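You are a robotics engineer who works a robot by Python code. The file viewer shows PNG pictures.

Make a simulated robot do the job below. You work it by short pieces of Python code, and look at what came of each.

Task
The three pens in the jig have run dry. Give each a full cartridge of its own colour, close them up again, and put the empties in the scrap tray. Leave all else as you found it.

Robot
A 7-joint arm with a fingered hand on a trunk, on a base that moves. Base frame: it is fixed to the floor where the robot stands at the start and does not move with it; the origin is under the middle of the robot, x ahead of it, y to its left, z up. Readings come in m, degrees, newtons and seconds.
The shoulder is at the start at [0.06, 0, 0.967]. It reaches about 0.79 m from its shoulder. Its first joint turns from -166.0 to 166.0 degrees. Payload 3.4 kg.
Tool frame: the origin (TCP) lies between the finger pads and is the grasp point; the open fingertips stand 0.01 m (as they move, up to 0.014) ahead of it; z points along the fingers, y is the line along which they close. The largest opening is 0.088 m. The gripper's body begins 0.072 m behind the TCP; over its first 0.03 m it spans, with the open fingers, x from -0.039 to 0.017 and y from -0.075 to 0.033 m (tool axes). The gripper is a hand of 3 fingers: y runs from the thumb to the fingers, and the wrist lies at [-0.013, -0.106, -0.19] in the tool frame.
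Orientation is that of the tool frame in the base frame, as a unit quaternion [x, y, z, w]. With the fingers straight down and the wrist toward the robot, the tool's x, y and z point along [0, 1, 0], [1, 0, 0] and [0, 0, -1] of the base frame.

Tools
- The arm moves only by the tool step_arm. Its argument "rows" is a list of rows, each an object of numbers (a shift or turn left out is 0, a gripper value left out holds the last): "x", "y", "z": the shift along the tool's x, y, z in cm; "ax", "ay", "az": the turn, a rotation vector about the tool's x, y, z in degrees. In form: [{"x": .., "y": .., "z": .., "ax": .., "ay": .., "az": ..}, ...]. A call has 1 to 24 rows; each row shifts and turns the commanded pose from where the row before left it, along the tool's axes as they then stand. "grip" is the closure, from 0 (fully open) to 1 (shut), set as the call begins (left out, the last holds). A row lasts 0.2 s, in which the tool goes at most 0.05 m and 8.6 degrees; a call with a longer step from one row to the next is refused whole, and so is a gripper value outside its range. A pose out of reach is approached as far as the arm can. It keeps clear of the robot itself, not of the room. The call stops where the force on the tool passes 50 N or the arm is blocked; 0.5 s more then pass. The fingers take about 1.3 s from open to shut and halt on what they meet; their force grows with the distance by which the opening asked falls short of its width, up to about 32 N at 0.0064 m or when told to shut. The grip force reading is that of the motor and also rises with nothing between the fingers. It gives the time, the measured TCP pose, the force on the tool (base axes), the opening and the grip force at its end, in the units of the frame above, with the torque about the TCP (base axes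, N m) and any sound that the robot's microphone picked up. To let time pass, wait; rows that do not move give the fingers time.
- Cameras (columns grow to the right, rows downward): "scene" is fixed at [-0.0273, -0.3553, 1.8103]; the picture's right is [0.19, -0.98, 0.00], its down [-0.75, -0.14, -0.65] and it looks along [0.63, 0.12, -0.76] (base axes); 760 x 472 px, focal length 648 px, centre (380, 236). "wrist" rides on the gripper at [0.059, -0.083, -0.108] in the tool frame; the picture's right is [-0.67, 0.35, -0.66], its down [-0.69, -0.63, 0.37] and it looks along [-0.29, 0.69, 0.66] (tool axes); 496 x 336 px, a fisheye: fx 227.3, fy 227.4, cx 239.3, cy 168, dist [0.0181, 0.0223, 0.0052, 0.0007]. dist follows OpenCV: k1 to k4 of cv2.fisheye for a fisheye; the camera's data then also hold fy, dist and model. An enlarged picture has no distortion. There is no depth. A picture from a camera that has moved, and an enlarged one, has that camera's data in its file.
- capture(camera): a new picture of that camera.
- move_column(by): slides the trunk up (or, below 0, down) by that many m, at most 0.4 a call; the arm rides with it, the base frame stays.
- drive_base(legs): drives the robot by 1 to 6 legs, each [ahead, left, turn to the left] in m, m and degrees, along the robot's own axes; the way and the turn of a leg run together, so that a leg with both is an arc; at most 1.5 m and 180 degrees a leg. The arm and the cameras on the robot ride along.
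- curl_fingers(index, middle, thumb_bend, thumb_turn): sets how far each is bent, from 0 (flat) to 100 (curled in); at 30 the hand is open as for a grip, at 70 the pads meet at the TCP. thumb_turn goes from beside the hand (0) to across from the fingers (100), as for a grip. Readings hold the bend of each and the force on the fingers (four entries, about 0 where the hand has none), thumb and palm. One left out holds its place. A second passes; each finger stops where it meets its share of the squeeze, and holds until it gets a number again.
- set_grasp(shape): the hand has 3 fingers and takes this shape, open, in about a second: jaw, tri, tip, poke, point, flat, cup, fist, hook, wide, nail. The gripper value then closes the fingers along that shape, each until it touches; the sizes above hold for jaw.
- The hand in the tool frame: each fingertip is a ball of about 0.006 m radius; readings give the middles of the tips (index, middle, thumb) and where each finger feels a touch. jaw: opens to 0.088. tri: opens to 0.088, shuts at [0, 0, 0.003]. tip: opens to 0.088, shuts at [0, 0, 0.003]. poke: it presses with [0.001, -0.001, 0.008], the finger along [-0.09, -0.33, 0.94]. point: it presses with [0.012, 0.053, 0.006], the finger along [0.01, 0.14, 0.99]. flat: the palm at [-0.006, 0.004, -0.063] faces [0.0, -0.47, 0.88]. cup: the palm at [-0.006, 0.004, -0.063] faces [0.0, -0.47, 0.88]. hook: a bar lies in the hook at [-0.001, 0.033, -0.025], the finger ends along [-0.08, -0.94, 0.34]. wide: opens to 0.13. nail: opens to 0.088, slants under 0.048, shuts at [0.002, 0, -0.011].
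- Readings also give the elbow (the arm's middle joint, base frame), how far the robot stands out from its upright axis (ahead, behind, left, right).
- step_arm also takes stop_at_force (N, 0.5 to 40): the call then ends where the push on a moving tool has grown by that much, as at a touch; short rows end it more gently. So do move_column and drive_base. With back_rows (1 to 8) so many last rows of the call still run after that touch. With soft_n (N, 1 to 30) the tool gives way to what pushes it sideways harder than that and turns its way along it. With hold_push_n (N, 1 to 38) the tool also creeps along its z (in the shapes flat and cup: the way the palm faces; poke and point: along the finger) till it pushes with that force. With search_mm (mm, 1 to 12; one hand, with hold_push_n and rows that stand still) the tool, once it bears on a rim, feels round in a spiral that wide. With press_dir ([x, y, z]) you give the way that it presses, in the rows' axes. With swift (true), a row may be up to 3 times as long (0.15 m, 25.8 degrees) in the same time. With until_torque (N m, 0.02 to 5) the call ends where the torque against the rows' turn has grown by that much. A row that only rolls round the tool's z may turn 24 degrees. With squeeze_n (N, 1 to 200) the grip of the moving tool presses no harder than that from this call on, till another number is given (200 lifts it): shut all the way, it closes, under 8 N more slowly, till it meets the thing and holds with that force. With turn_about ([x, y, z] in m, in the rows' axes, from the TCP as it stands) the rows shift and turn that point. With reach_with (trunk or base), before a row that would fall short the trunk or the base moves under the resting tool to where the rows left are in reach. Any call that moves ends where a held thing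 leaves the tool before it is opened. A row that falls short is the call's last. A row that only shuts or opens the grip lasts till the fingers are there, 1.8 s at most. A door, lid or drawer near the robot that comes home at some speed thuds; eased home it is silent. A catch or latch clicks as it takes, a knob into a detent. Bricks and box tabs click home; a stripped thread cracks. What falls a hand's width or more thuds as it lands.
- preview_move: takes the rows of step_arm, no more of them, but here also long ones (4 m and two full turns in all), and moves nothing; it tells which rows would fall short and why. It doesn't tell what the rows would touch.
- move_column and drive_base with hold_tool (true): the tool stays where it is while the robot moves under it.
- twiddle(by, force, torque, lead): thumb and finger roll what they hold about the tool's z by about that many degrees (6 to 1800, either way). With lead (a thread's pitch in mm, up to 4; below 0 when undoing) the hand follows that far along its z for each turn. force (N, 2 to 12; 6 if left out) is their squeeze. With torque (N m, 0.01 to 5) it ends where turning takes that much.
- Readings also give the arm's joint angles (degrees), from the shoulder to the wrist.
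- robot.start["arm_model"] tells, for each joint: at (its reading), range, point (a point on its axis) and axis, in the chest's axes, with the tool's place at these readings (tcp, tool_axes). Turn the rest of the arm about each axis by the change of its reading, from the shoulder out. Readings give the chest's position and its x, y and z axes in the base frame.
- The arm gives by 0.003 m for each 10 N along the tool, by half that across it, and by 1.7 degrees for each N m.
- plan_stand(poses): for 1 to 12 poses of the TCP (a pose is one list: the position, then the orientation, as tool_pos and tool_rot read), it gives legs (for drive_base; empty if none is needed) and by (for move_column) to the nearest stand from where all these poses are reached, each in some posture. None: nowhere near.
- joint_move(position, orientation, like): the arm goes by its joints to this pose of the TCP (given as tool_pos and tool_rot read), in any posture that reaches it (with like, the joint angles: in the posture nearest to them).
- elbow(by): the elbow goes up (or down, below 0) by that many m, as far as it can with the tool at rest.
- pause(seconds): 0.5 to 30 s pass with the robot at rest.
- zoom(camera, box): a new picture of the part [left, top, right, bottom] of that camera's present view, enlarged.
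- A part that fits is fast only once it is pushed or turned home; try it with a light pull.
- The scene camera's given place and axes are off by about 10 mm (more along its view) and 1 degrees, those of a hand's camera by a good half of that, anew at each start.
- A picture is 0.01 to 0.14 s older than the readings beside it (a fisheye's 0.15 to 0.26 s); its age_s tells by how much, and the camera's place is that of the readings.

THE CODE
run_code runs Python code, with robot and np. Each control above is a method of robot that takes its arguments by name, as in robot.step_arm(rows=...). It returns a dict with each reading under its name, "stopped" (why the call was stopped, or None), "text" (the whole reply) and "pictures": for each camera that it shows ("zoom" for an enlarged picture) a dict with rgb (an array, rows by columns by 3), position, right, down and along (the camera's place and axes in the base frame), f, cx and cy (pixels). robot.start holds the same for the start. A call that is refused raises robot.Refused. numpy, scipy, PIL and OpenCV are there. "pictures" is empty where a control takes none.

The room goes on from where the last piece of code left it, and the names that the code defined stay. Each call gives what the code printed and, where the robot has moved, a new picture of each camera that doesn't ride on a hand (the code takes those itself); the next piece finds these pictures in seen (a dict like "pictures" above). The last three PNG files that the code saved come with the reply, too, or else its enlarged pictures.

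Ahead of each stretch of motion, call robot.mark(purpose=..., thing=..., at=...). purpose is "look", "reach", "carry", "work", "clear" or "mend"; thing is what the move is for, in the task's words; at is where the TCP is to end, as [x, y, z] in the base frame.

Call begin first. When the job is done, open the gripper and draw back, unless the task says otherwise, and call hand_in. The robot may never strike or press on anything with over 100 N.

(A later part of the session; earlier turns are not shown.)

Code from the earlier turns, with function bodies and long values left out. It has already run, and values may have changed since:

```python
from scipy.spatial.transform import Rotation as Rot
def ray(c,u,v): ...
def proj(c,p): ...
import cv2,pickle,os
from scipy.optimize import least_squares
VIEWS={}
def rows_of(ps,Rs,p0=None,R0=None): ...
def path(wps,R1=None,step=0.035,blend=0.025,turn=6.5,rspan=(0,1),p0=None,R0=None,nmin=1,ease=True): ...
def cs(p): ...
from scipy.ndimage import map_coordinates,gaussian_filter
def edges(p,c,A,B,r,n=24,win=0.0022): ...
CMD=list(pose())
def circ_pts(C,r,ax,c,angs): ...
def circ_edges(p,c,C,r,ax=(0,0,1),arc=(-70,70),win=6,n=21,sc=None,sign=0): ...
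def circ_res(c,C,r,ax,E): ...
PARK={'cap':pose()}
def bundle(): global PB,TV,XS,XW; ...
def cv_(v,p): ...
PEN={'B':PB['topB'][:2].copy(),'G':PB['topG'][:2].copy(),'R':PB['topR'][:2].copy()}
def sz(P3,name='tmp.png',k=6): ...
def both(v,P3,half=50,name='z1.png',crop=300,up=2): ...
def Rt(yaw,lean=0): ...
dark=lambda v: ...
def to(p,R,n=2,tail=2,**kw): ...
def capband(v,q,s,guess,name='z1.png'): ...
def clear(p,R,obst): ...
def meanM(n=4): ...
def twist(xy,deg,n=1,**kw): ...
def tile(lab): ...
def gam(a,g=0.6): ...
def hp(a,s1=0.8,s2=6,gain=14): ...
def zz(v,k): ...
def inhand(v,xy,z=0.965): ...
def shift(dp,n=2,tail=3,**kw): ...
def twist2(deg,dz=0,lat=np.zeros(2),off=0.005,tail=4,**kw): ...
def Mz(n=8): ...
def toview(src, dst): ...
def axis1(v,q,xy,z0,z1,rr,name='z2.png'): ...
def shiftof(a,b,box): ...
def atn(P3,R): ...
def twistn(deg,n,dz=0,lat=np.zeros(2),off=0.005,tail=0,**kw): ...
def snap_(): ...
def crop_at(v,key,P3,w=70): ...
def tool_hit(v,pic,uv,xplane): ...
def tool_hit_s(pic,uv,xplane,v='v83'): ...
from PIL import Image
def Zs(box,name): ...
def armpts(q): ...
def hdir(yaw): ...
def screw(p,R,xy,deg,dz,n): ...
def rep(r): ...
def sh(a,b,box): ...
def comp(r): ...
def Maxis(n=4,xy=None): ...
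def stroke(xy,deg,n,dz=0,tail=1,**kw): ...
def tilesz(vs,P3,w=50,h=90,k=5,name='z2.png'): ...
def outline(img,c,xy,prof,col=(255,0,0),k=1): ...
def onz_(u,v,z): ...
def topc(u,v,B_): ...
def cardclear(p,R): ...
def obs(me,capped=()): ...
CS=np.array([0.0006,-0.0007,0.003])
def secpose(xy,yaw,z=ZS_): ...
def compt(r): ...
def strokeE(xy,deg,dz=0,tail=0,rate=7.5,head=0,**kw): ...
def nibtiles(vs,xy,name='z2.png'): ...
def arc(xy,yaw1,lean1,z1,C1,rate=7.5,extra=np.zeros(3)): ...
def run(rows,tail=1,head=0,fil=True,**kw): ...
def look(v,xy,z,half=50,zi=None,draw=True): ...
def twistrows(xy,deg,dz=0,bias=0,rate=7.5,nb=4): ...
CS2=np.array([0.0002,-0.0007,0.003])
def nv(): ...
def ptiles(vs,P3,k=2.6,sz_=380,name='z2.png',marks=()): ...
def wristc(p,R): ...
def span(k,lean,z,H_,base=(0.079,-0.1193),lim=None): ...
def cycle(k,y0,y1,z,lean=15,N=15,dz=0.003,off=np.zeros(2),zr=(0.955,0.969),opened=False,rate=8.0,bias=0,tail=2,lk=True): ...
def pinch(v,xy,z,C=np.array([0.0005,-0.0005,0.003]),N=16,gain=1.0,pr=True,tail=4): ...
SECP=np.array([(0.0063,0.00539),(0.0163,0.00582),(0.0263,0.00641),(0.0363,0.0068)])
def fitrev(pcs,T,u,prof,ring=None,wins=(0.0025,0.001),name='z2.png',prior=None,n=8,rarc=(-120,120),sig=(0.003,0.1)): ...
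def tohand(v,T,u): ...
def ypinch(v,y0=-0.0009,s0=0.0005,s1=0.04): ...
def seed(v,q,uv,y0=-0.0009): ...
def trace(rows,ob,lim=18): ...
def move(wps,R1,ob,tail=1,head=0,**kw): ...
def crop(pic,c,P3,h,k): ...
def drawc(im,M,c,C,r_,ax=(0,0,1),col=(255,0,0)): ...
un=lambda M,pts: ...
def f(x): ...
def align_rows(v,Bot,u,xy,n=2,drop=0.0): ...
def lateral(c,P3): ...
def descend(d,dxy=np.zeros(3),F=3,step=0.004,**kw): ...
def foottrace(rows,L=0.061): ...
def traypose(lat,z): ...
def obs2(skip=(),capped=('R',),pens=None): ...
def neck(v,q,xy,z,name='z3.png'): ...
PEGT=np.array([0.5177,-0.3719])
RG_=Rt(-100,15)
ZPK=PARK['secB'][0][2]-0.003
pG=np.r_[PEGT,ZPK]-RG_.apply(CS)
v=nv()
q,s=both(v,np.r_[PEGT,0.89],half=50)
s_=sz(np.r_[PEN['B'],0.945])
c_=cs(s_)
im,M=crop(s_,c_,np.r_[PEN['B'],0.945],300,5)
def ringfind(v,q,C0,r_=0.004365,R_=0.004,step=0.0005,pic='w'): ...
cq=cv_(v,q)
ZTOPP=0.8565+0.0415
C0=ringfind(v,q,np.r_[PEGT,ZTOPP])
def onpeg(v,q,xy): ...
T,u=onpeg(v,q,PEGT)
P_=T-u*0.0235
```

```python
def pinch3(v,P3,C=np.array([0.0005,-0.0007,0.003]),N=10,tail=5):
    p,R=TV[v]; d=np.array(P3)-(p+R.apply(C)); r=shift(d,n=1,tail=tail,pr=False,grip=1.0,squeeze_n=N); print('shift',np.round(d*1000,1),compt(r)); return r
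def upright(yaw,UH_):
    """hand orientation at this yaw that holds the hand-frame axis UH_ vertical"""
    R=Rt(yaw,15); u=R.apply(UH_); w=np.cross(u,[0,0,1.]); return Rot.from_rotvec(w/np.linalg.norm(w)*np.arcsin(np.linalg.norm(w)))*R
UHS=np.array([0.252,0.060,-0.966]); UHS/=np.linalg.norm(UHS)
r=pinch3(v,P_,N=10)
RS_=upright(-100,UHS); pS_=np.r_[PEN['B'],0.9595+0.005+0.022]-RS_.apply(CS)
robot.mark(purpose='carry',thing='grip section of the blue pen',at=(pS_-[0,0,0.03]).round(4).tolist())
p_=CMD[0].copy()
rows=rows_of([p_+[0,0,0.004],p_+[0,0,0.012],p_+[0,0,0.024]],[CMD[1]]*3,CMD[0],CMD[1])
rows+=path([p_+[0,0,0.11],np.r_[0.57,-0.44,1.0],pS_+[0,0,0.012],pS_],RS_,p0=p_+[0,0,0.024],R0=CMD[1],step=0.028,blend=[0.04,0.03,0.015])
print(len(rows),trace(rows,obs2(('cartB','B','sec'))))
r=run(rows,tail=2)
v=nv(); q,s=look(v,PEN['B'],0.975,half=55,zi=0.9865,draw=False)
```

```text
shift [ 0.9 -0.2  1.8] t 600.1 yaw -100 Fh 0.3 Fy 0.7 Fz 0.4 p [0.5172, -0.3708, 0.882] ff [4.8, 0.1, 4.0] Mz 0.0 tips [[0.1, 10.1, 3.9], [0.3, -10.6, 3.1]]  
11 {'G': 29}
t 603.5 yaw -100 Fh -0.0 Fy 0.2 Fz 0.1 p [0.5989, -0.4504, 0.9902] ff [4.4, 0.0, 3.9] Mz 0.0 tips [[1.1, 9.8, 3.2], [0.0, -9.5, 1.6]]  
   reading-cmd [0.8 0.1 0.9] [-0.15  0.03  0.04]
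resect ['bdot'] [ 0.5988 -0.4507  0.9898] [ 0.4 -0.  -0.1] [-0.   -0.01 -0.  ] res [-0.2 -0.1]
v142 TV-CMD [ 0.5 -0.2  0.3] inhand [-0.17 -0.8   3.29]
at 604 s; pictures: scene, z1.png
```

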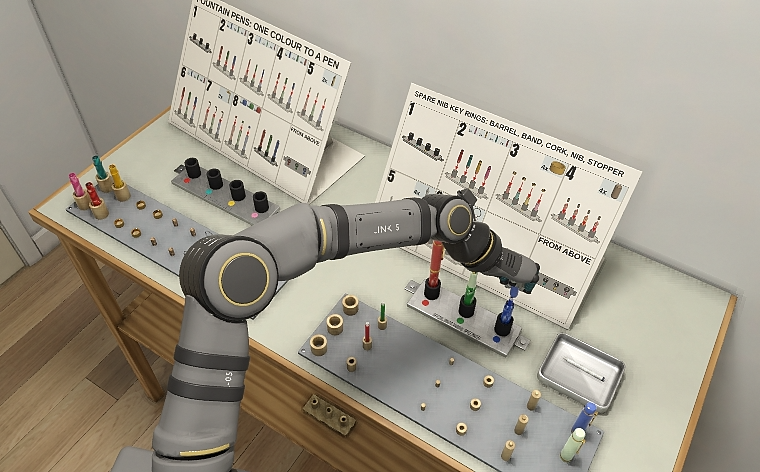

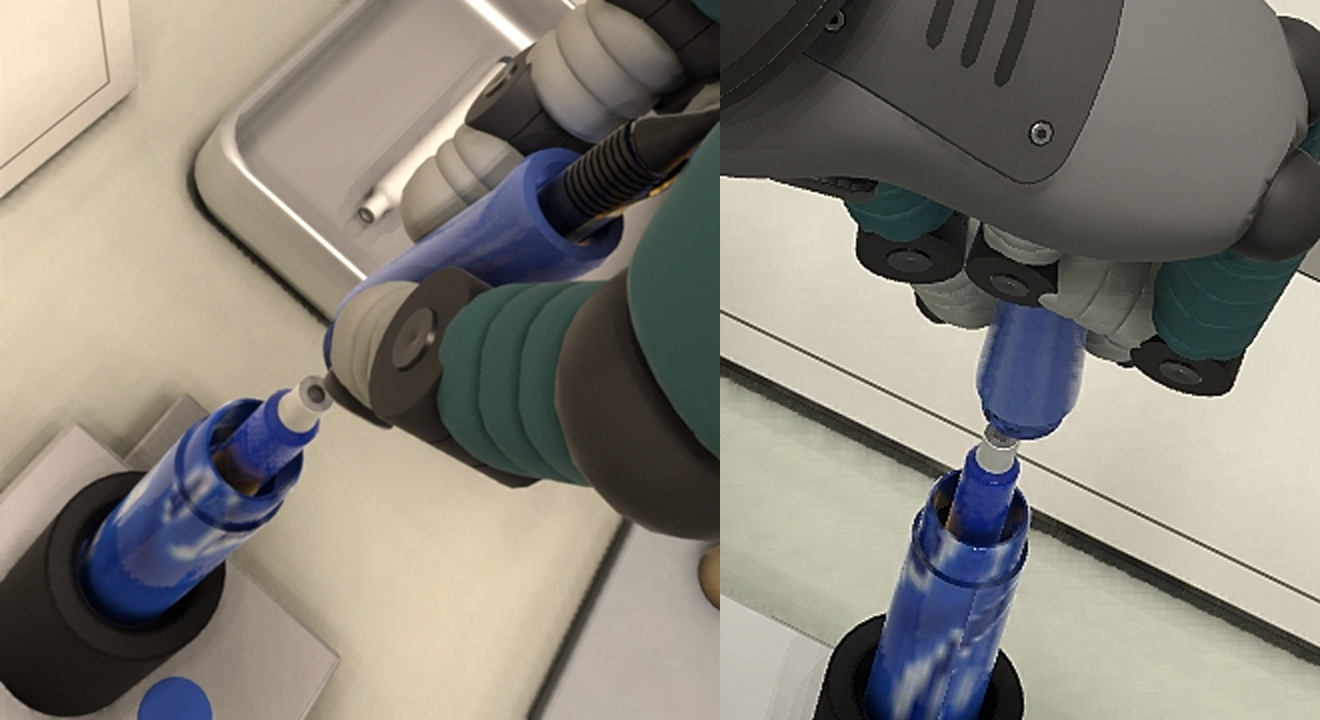

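```python
def fitsec(v,q,s,T0=None,u0=None,name='z2.png',wins=(0.0018,0.001,0.0006),wscene=(0.026,0.036),y0=-0.0008):
    cq,csc=cv_(v,q),cs(s); p,R=TV[v]; P0=p+R.apply([0.0005,y0,0.003])
    if T0 is None:
        C0=ringfind(v,q,P0+[0,0,0.0235],R_=0.006); T0,u0=seed(v,q,proj(cq,C0),y0)
    T,u=np.array(T0,float),np.array(u0,float); rad=lambda w:np.interp(w,SECP[:,0],SECP[:,1]); pr=ypinch(v,y0=y0,s0=0.0008,s1=0.2)
    for win in wins:
        RY=[];DR=[[],[]]
        for j,(pic,c_,segs) in enumerate([(q,cq,[(0.0063,0.0163),(0.0163,0.0263),(0.0263,0.034)]),(s,csc,[wscene])]):
            for w0,w1 in segs:
                for sg,t,uv in edges(pic,c_,T-u*w1,T-u*w0,(rad(w1),rad(w0)),n=8 if j==0 else 14,win=win):
                    RY.append((sg,rad(w1+t*(w0-w1))-0.00005,*ray(c_,*uv))); DR[j].append(uv)
        et=circ_edges(q,cq,T,0.004365,u,(-115,115),max(win*cq['f']/0.11*0.6,2)); DR[0]+=list(et)
        def un(x): a=u+np.r_[x[3:5],0]; return T+x[:3],a/np.linalg.norm(a)
        def f(x):
            a,ax=un(x); res=[]
            for sg,r_,o,d in RY:
                nn=np.cross(ax,d); nn/=np.linalg.norm(nn); res.append((((o-a)@nn)*sg-r_)/0.00015)
            return np.r_[res,circ_res(cq,a,0.004365,ax,et)/0.0001,x[:3]/0.005,x[3:]/0.2,pr(a,ax)]
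        so=least_squares(f,np.zeros(5),loss='cauchy',x_scale=[0.001]*3+[0.03]*2); T,u=un(so.x)
    m=len(RY)+len(et); th,uh=tohand(v,T,u); print('top',np.round(T,4),'tilt',np.round(np.degrees(u[:2]),1),'n',m,'inl',int((abs(so.fun[:m])<1.5).sum()),'hand',np.round(th*1000,1),np.round(uh,3),'at pinch',np.round((th-uh*(th[2]-0.003)/uh[2])*1000,1))
    ims=[]
    for j,(pic,c_,k) in enumerate([(q,cq,1.7),(s,csc,4)]):
        im,M=crop(pic,c_,T-u*0.028,330,k); sv=np.cross(u,T-c_['position']); sv/=np.linalg.norm(sv)
        for sg in(-1,1): cv2.polylines(im,[np.round((np.array([proj(c_,T-u*w+sg*sv*r_) for w,r_ in SECP])*k+M[:,2])*16).astype(np.int32)],False,(0,255,255),1,cv2.LINE_AA,4)
        drawc(im,M,c_,T,0.004365,u,(0,255,255)); drawc(im,M,c_,T-u*0.0371,0.00685,u,(0,255,255))
        for uv in DR[j]: cv2.circle(im,tuple(np.round(uv*k+M[:,2]).astype(int).tolist()),2,(255,0,0),-1)
        ims.append(im)
    Image.fromarray(np.hstack(ims)).save(name); return T,u
T,u=fitsec(v,q,s); print('foot',T-u*0.043)
```

```text
ring score 0.22 [-4.8  1.7  0.7]
top [ 0.5955 -0.4489  1.0103] tilt [-9.4  4.5] n 79 inl 48 hand [  1.8   0.  -20.8] [ 0.078  0.012 -0.997] at pinch [-0.1 -0.2  3. ]
foot [ 0.6026 -0.4522  0.968 ]
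at 604 s; pictures: z2.png
```

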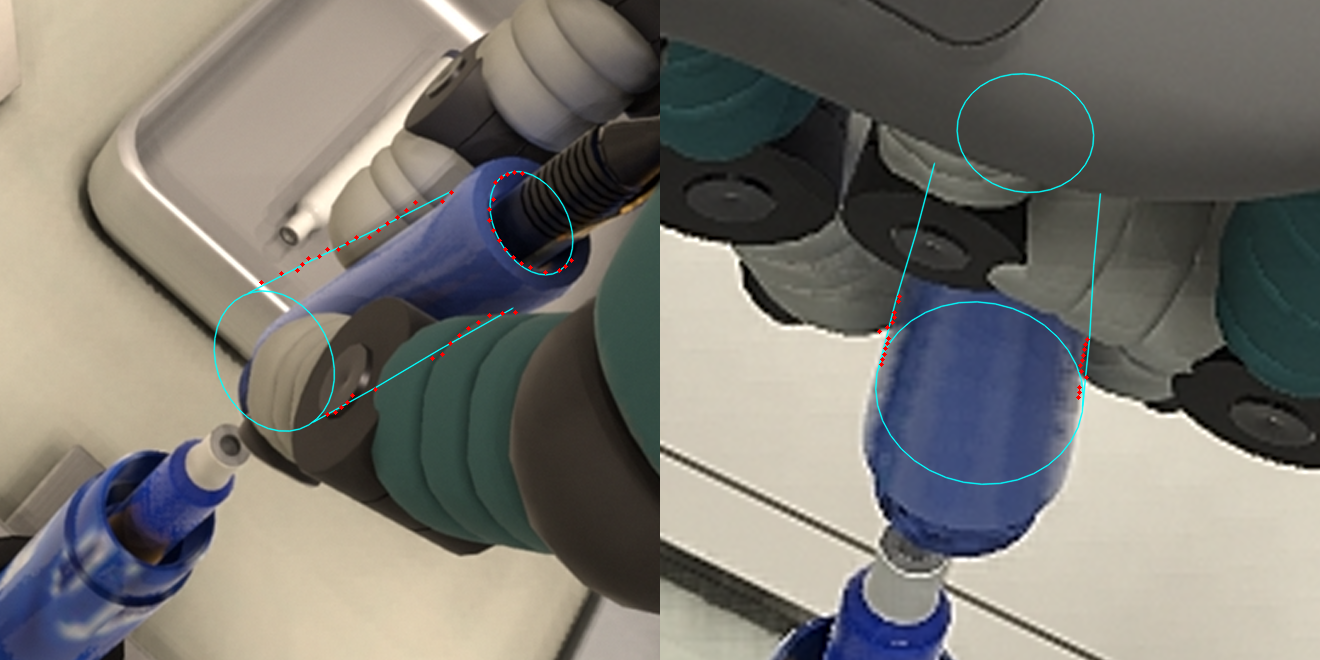

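```python
csc=cs(s); _,Ms=crop(s,csc,T-u*0.028,330,4); uvb=(np.array([972-660,435.])-Ms[:,2])/4
ob_,db_=ray(csc,*uvb); Pb=ob_+db_*(T[2]-0.0371-ob_[2])/db_[2]; print(Pb)
u0=T-Pb; u0/=np.linalg.norm(u0)
T,u=fitsec(v,q,s,T,u0,wins=(0.0012,0.0008,0.0006)); print('foot',T-u*0.043)
```

```text
[ 0.5984 -0.4516  0.9732]
top [ 0.5953 -0.4493  1.01  ] tilt [-3.7  3.1] n 77 inl 67 hand [  1.6   0.4 -20.5] [ 0.18   0.019 -0.983] at pinch [-2.7 -0.   3. ]
foot [ 0.5981 -0.4516  0.9672]
at 604 s; pictures: z2.png
```

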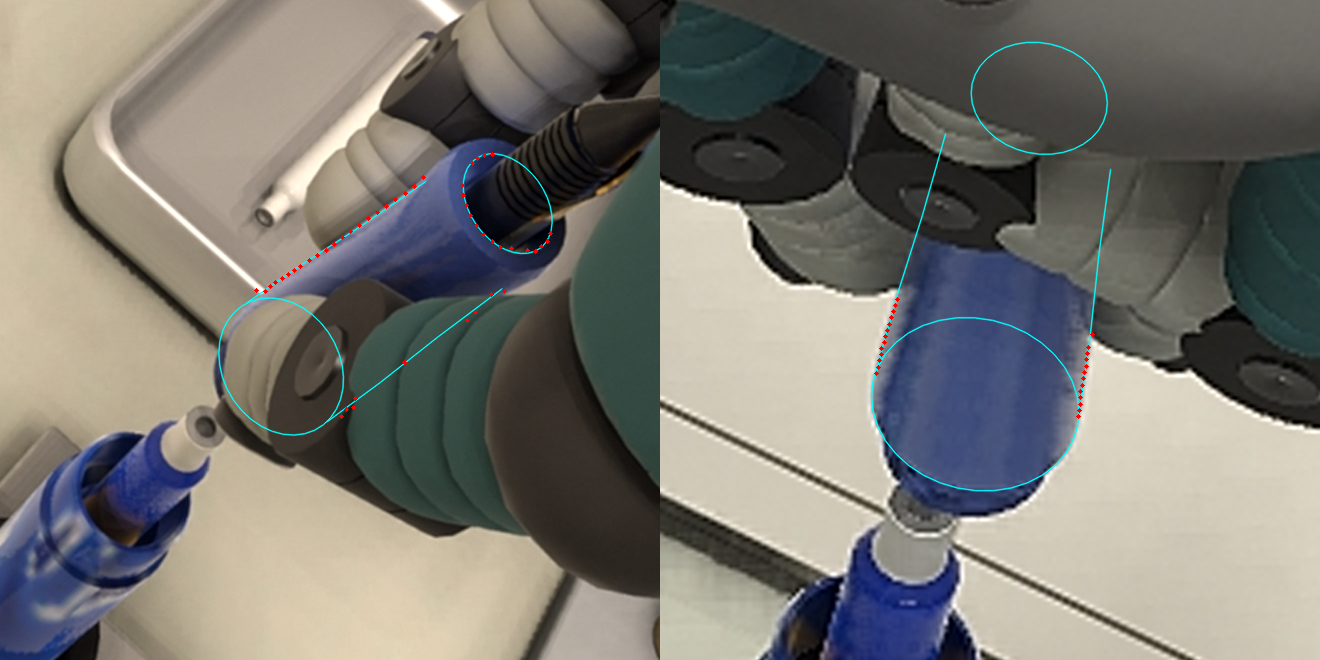

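```python
TH,UH=tohand(v,T,u); AXP=PEN['B']+[0.0002,0]
p1,R1=align_rows(v,T-u*0.0417,u,AXP,drop=0.005); print(np.round((p1-CMD[0])*1000,1))
r=to(p1,R1,n=3,tail=3,pr=False); print(compt(r))
v=nv(); q,s=look(v,PEN['B'],0.972,half=55,zi=0.9815,draw=False); p,R=TV[v]
T,u=fitsec(v,q,s,p+R.apply(TH),R.apply(UH),wins=(0.0012,0.0008,0.0006)); print('foot',T-u*0.0417)
```

```text
[ 3.1  0.2 -5.1]
t 604.8 yaw -100 Fh -0.2 Fy 0.3 Fz -0.1 p [0.5999, -0.4508, 0.9845] ff [4.2, 0.1, 3.9] Mz -0.01 tips [[1.1, 9.8, 3.2], [0.0, -9.5, 1.6]]  
resect ['gdot', 'bdot'] [ 0.6013 -0.4508  0.9844] [ 0.6 -0.4 -0.3] [-0.02 -0.01 -0.05] res [-1.6 -1.8  1.2  1.5]
v143 TV-CMD [-0.  -0.5 -0. ] inhand [-2.37 -0.34  2.47]
top [ 0.5995 -0.4502  1.0054] tilt [ 0.1 -0.3] n 79 inl 68 hand [  1.9   0.  -21. ] [ 0.184  0.022 -0.983] at pinch [-2.6 -0.5  3. ]
foot [ 0.5994 -0.4499  0.9637]
at 605 s; pictures: scene, z1.png, z2.png
```

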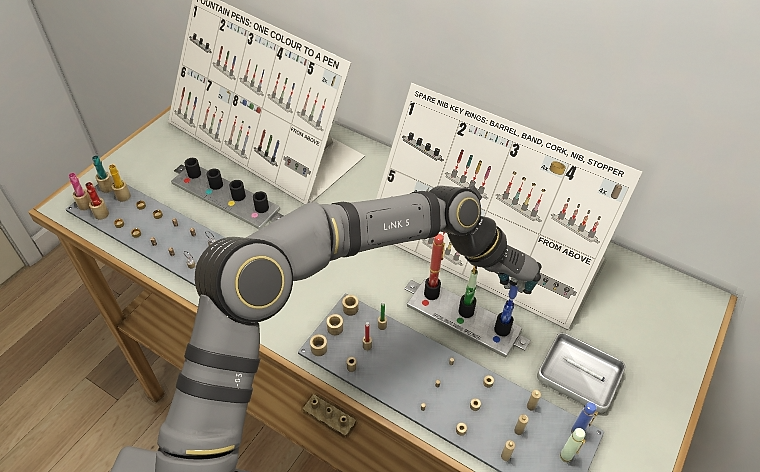

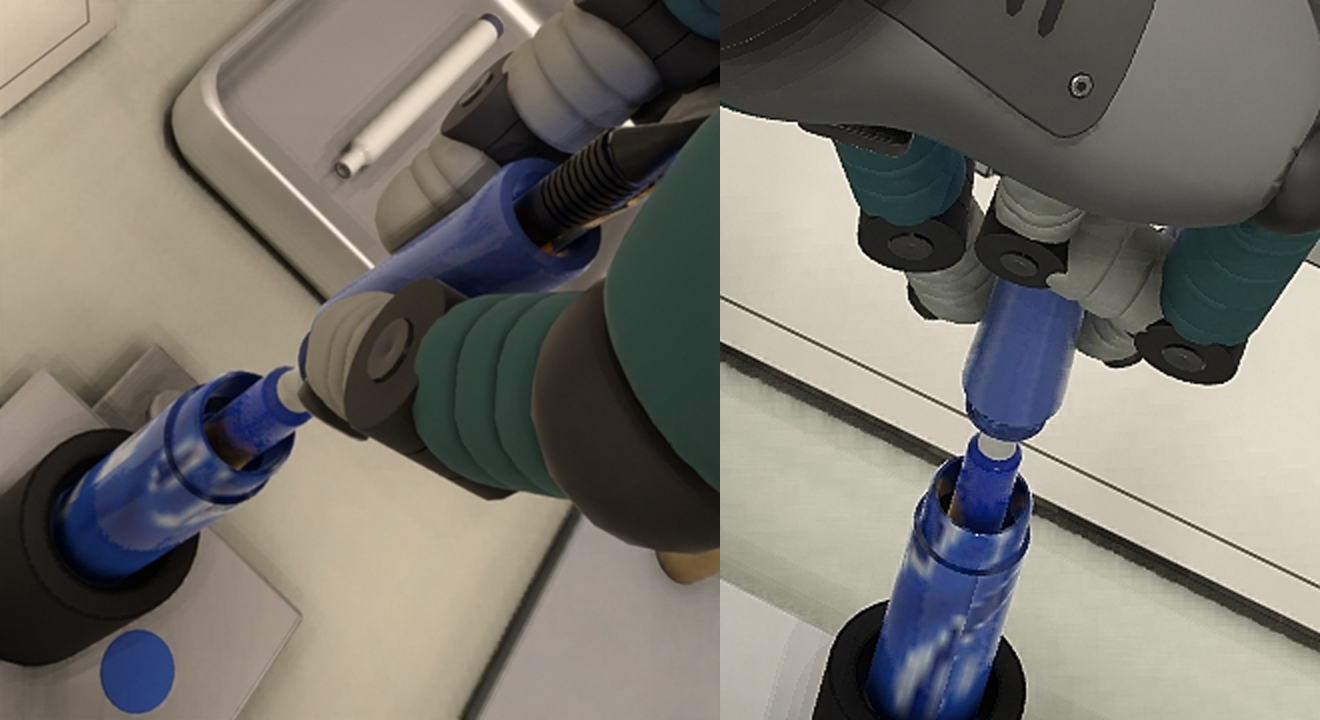

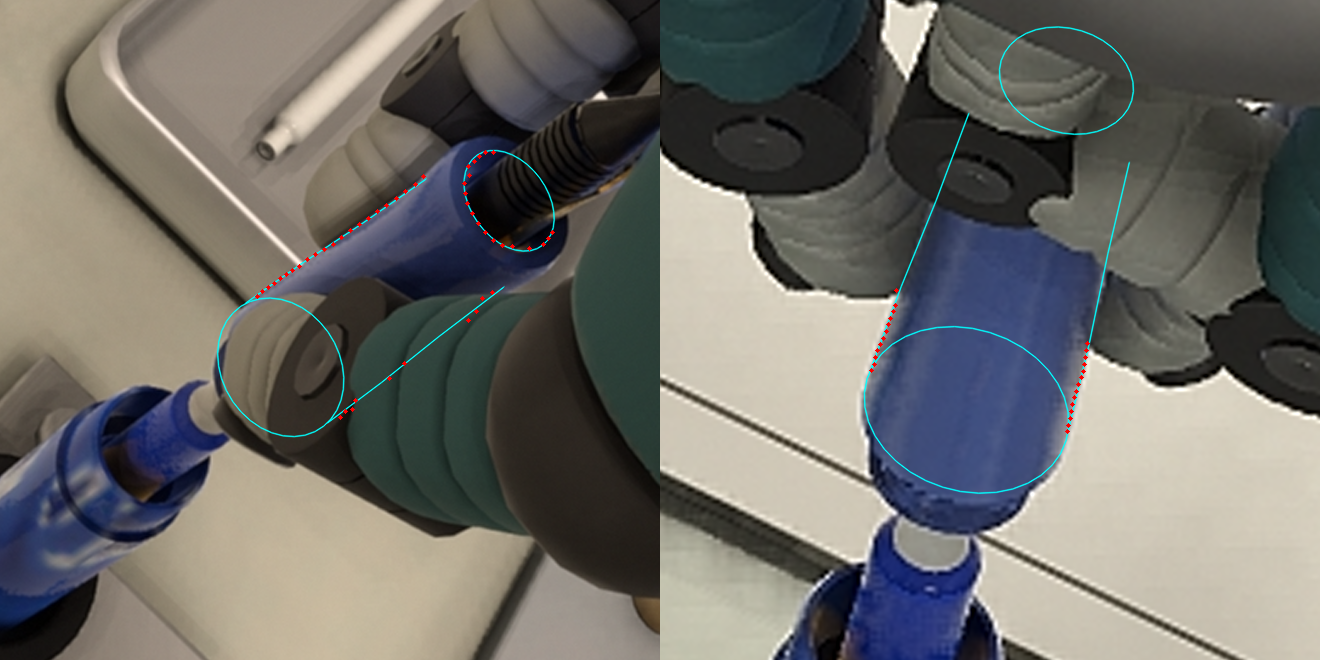

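```python
r=descend(0.029,np.array([0.0002,-0.0002,0]),F=2,step=0.004)
v=nv(); q,s=look(v,PEN['B'],0.958,half=55,zi=0.956,draw=False); p,R=TV[v]
T,u=fitsec(v,q,s,p+R.apply(TH),R.apply(UH),wins=(0.0012,0.0008,0.0006)); print('foot',T-u*0.043)
```

```text
t 607.1 yaw -100 Fh 0.6 Fy 1.7 Fz 2.2 p [0.6017, -0.4511, 0.9622] ff [5.8, 0.0, 4.2] Mz 0.02 tips [[1.4, 9.6, 4.2], [1.0, -9.9, 1.7]]  stopped in row 8: the force on the tool changed by as much as was asked; the commanded pose now lies on the row's line, as far along as the tool got
resect ['bdot'] [ 0.6022 -0.45    0.9615] [ 0.3  1.  -0.4] [ 0.02 -0.01 -0.01] res [-0.4  0.5]
v144 TV-CMD [ 0.6  0.5 -0.7] inhand [-3.52  0.55  4.95]
top [ 0.5999 -0.4497  0.9827] tilt [0.1 0.5] n 79 inl 59 hand [  1.6   0.4 -21.3] [ 0.183  0.007 -0.983] at pinch [-2.9  0.3  3. ]
foot [ 0.5998 -0.4501  0.9397]
at 607 s; pictures: scene, z1.png, z2.png
```

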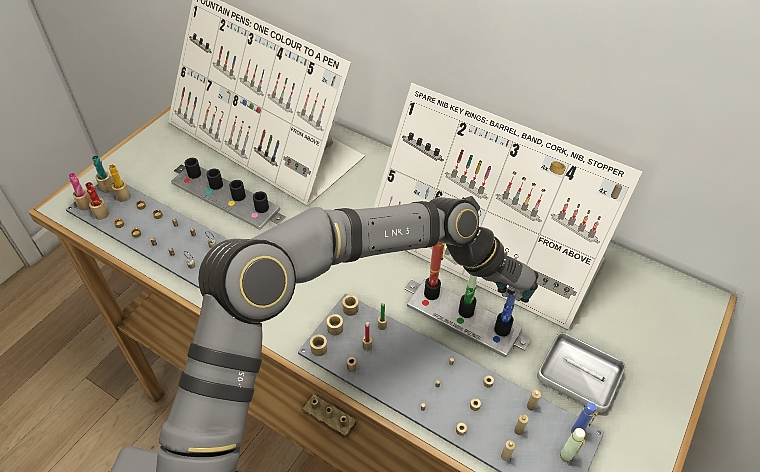

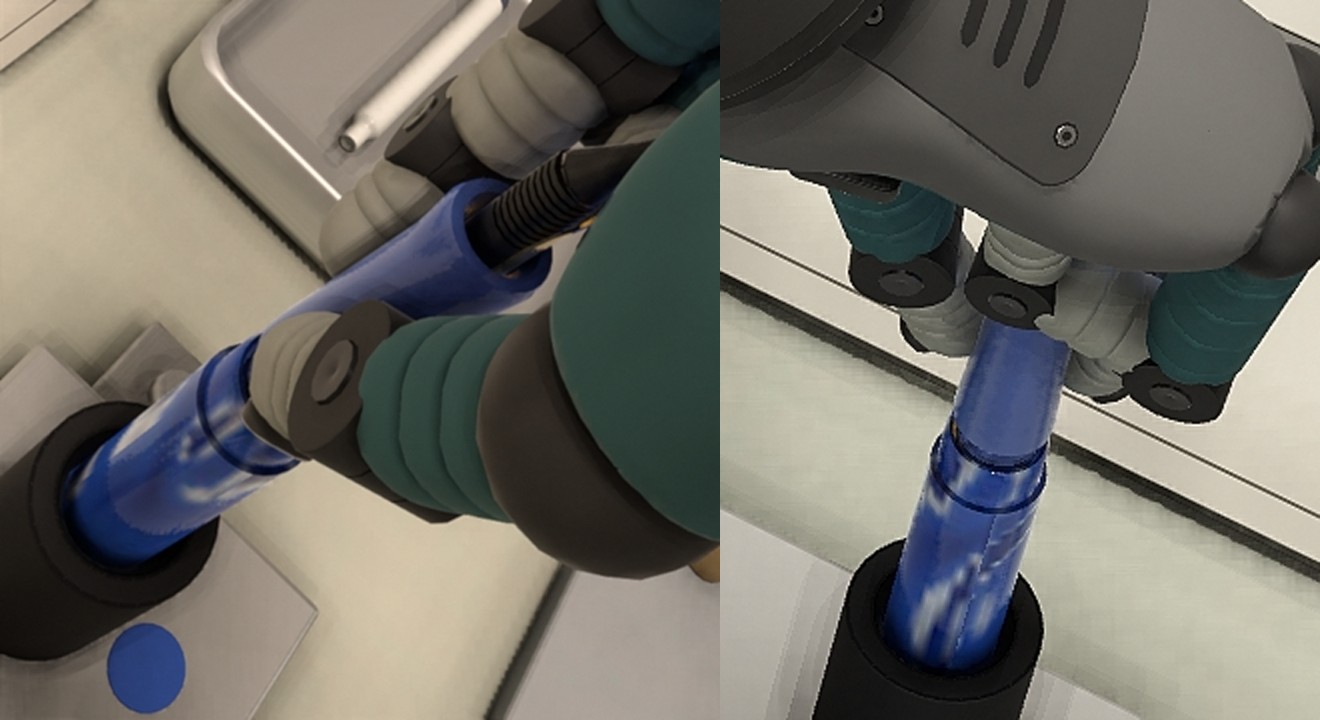

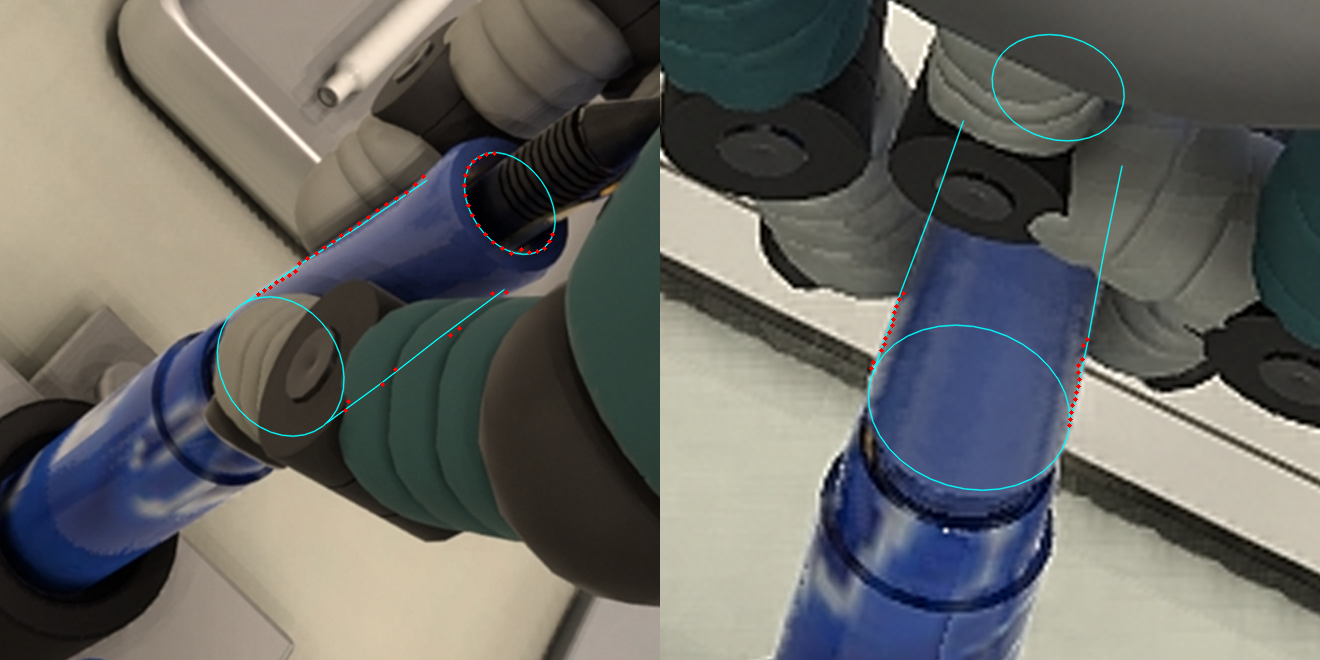

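```python
robot.mark(purpose='work',thing='grip section of the blue pen',at=(np.r_[PEN['B'],0.958]-Rt(16,15).apply(CS)).round(4).tolist())
r=run(arc(PEN['B'],16,15,0.958,CS2,rate=8.0),head=1,tail=3,grip=0.75)
v=nv(); q,s=look(v,PEN['B'],0.96,zi=0.958,draw=False); p,R=TV[v]
T,u=fitrev([(q,cv_(v,q)),(s,cs(s))],ringfind(v,q,np.r_[PEN['B'],0.980]),[0,0,1],SECP,ring=0.004365,wins=(0.001,0.0006),sig=(0.002,0.02),prior=lambda T,u:list(((T-u*0.04)[:2]-PEN['B'])/0.0001))
```

```text
t 612.0 yaw 16 Fh 0.0 Fy -0.2 Fz 0.6 p [0.6003, -0.4507, 0.9603] ff [0.0, 0.1, 0.2] Mz 0.03 tips [[0.2, 16.4, 3.7], [0.1, -17.8, 1.4]]  
   reading-cmd [-0.2  0.3 -0.5] [0.08 0.17 0.26]
resect ['rdot', 'gdot', 'bdot'] [ 0.6004 -0.4509  0.9599] [ 0.   0.2 -0.7] [-0.02  0.   -0.01] res [ 0.3  0.8 -0.   0.1 -0.4 -0.6]
v145 TV-CMD [ 0.  -0.  -0.9] inhand [ 0.45 -0.68  2.06]
ring score 0.24 [ 1.5 -0.   1.3]
top [ 0.6025 -0.4505  0.9797] tilt [-6.6  0.5] n 100 inl 63
at 612 s; pictures: scene, z1.png, z2.png
```

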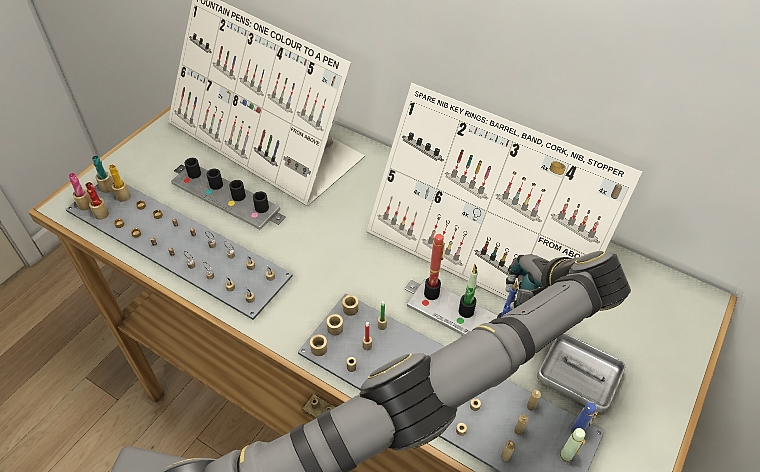

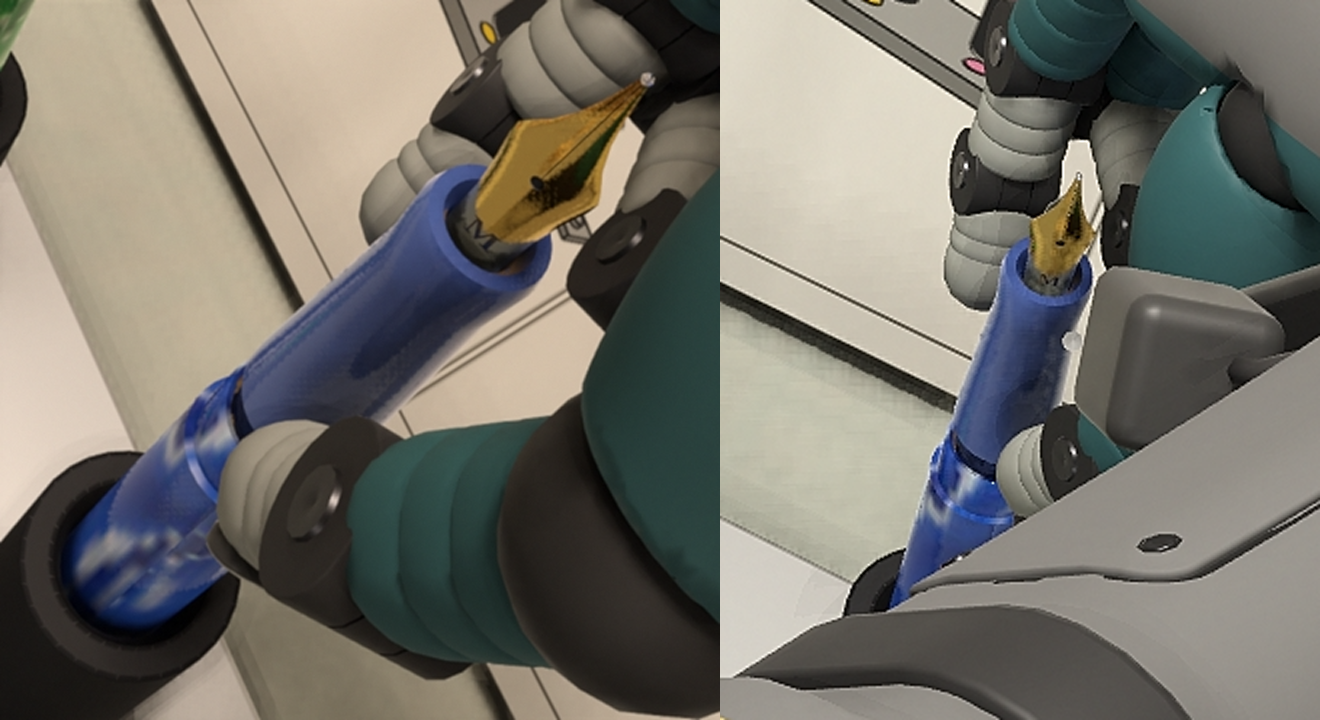

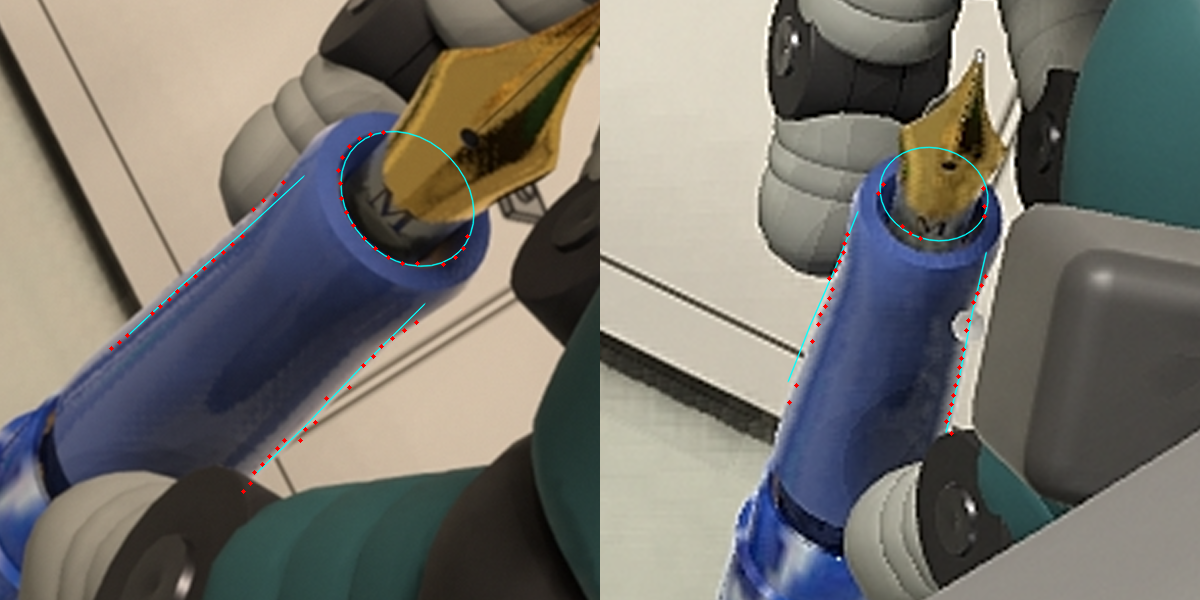

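```python
robot.mark(purpose='work',thing='grip section of the blue pen',at=(np.r_[PEN['B'],0.955]-Rt(-123,15).apply(CS)).round(4).tolist())
AX=pinch(v,PEN['B']+[0.0002,-0.0002],0.958,N=13)
r=run(twistrows(AX,-139,dz=-0.003,rate=8.0),fil=False,tail=2)
v2=nv(); q,s=look(v2,PEN['B'],0.96,zi=0.956,draw=False); nibtiles([v,v2],PEN['B'])
```

```text
shift [ 0.1 -0.5  0. ] t 614.2 yaw 16 Fh -0.3 Fy 2.1 Fz 0.0 p [0.6008, -0.4508, 0.9598] ff [13.8, 0.0, 11.7] Mz -0.03 tips [[1.0, 7.9, 4.5], [-0.2, -10.7, 1.6]]  
t 618.8 yaw -123 Fh -0.0 Fy 2.6 Fz 2.5 p [0.5976, -0.45, 0.9584] ff [14.6, 0.0, 11.8] Mz 0.0 tips [[1.0, 7.9, 4.5], [0.5, -10.8, 1.7]]  
resect ['bdot'] [ 0.5977 -0.4505  0.9581] [-0.2 -0.5  0.2] [-0.01  0.01  0.  ] res [ 0.1 -0.3]
v146 TV-CMD [-0.7 -0.4  0.3] inhand [ 0.79 -1.22  2.37]
at 619 s; pictures: scene, z1.png, z2.png
```

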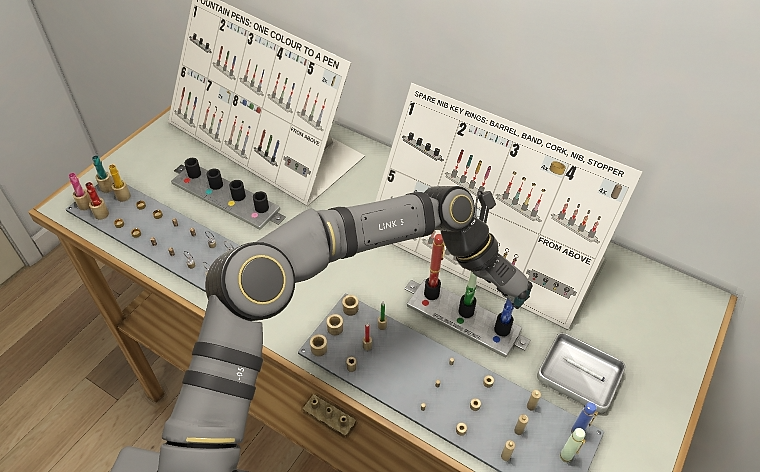

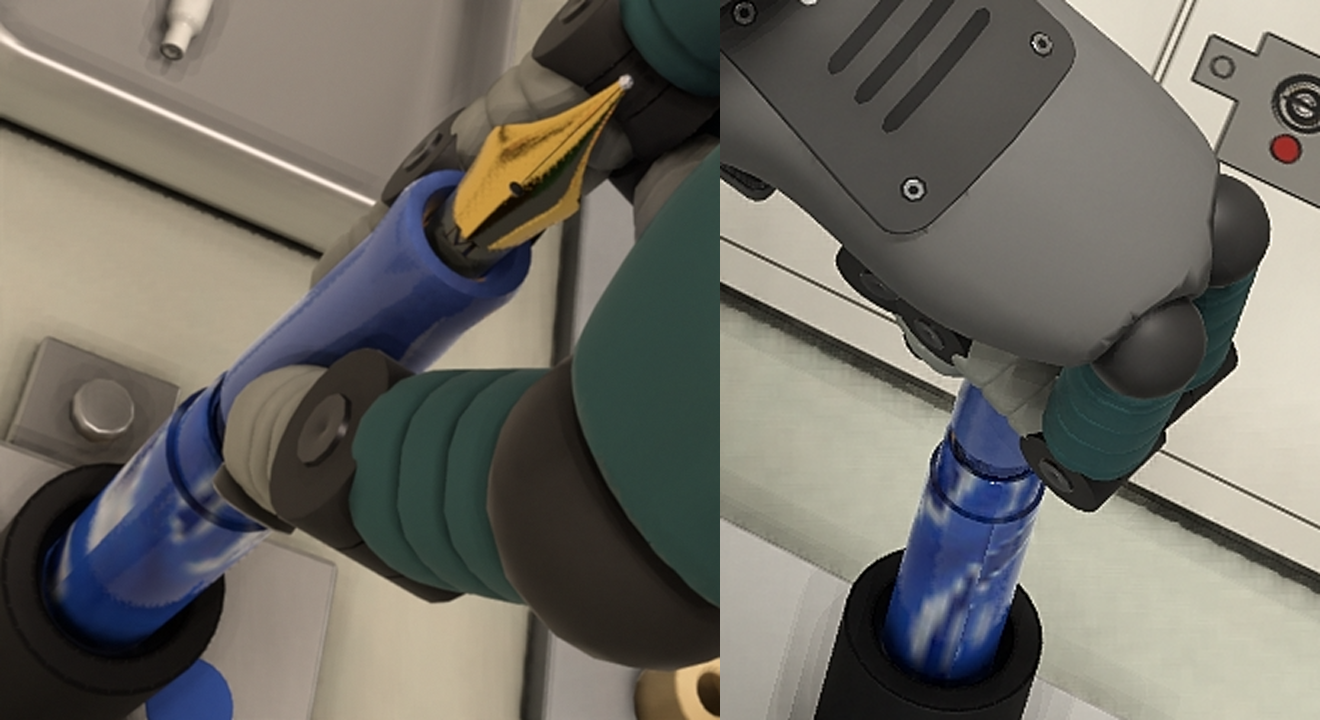

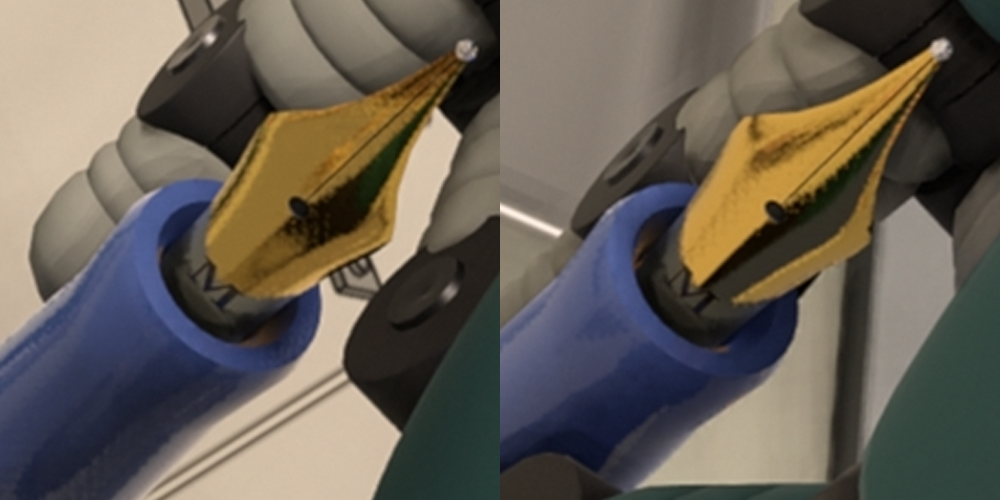

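```python
NM={'B':'blue','G':'green','R':'red'}; HIST={}
def cycleCW(k,y0,y1,z,lean=15,N=14,dz=-0.002,rate=8.0,axo=np.array([0.0001,-0.0001]),bias=0,until=None):
    xy=PEN[k]
    robot.mark(purpose='work',thing='grip section of the %s pen'%NM[k],at=(np.r_[xy,z]-Rt(y1,lean).apply(CS)).round(4).tolist())
    r=run(arc(xy,y0,lean,z,CS2,rate=rate),head=1,tail=1,grip=0.75)
    v=nv(); q,s=look(v,xy,0.96,zi=z,draw=False)
    AX=pinch(v,xy+axo,z,N=N)
    rows=twistrows(AX,y1-y0,dz=dz,rate=rate,bias=bias); t=robot.preview_move(rows=rows)['text'].split('\n')[0]
    if not t.startswith('every row'): print(t); return None
    r=run(rows,fil=False,tail=2,**({'until_torque':until} if until else {}))
    v2=nv(); q,s=look(v2,xy,0.96,zi=z,draw=False); nibtiles([v,v2],xy); HIST.setdefault(k,[]).append((v,v2))
    return r
def gaps(vs,xy,name='z3.png'):
    out=[]
    for v in vs:
        s=VIEWS[v]['scene']; im,M=crop(s,cs(s),np.r_[xy,0.9385],150,4.5); out.append(im)
    Image.fromarray(np.hstack(out)).save(name)
HIST['B']=[(v,v2)]
for i in range(2):
    r=cycleCW('B',16,-123,0.956)
    if r is None or np.hypot(*r['mean force'][:2])>6.5: break
r=shift([0,0,0.006],n=2,tail=2,pr=False); print(compt(r))
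v=nv(); q,s=both(v,np.r_[PEN['B'],0.96]); gaps([b for a,b in HIST['B']]+[v],PEN['B'])
```

```text
t 624.2 yaw 16 Fh -0.5 Fy 0.5 Fz -0.7 p [0.6003, -0.4528, 0.9568] ff [0.0, 0.0, 0.0] Mz -0.01 tips [[-0.1, 17.6, 2.6], [-0.7, -17.8, 3.3]]  
   reading-cmd [-0.2 -1.9 -2. ] [-0.06  0.01  0.08]
resect ['rdot', 'gdot', 'bdot'] [ 0.6007 -0.4502  0.9577] [ 0.4  1.6 -0.3] [ 0.03 -0.01 -0.06] res [ 1.1  0.3 -0.  -0.2 -1.5 -0.8]
v147 TV-CMD [ 0.3  1.1 -0.7] inhand [-0.1  -1.12  1.74]
shift [-0.2 -1.1  0. ] t 625.8 yaw 16 Fh 0.3 Fy -0.2 Fz 0.1 p [0.6002, -0.4515, 0.9576] ff [12.1, 0.0, 12.9] Mz -0.04 tips [[0.6, 9.4, 3.7], [0.5, -10.5, 2.3]]  
t 630.4 yaw -123 Fh 0.5 Fy -0.7 Fz 2.1 p [0.5979, -0.4502, 0.9557] ff [12.7, 0.0, 13.5] Mz 0.02 tips [[0.6, 9.8, 2.8], [1.0, -10.1, 3.3]]  
resect ['bdot'] [ 0.5982 -0.4505  0.956 ] [ 0.4  0.2 -0.2] [ 0.   -0.01 -0.  ] res [-0.2  0.1]
v148 TV-CMD [ 0.2  0.6 -0.4] inhand [ 0.88 -0.93  0.27]
t 636.0 yaw 16 Fh 0.5 Fy -0.2 Fz -0.4 p [0.5989, -0.4495, 0.9578] ff [0.0, 0.0, 0.0] Mz 0.04 tips [[-0.1, 17.3, 3.9], [-0.8, -17.8, 3.1]]  
   reading-cmd [-1.6  1.5 -1. ] [-0.12 -0.25  0.12]
resect ['rdot', 'gdot', 'bdot'] [ 0.6004 -0.45    0.9577] [ 0.6  0.1 -0.5] [ 0.01 -0.02 -0.13] res [ 2.4  0.2  0.2 -0.4 -2.1  0.1]
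v149 TV-CMD [ 0.3  0.6 -0.9] inhand [-0.38 -0.94  1.67]
shift [-0.  -1.4  0. ] t 637.5 yaw 16 Fh 1.1 Fy -0.4 Fz 0.4 p [0.5998, -0.4508, 0.9579] ff [9.9, 0.0, 10.7] Mz -0.01 tips [[0.9, 10.0, 2.7], [-0.4, -10.1, 3.0]]  
t 641.9 yaw -123 Fh 3.4 Fy -1.0 Fz 2.7 p [0.597, -0.4484, 0.9563] ff [13.7, 0.1, 14.3] Mz 0.03 tips [[1.2, 10.4, 3.5], [1.6, -9.8, 2.2]]  
resect ['bdot'] [ 0.5981 -0.4495  0.9564] [ 0.4  0.5 -0.3] [ 0.01 -0.01 -0.  ] res [-0.2  0.3]
v150 TV-CMD [ 0.1  1.1 -0.3] inhand [ 1.41 -0.19  0.75]
t 643.0 yaw -123 Fh 3.5 Fy -0.1 Fz -6.2 p [0.5972, -0.4488, 0.9576] ff [11.7, 0.0, 11.9] Mz 0.03 tips [[1.2, 10.4, 3.5], [0.8, -9.9, 2.7]]
at 643 s; pictures: scene, z2.png, z1.png, z3.png
```

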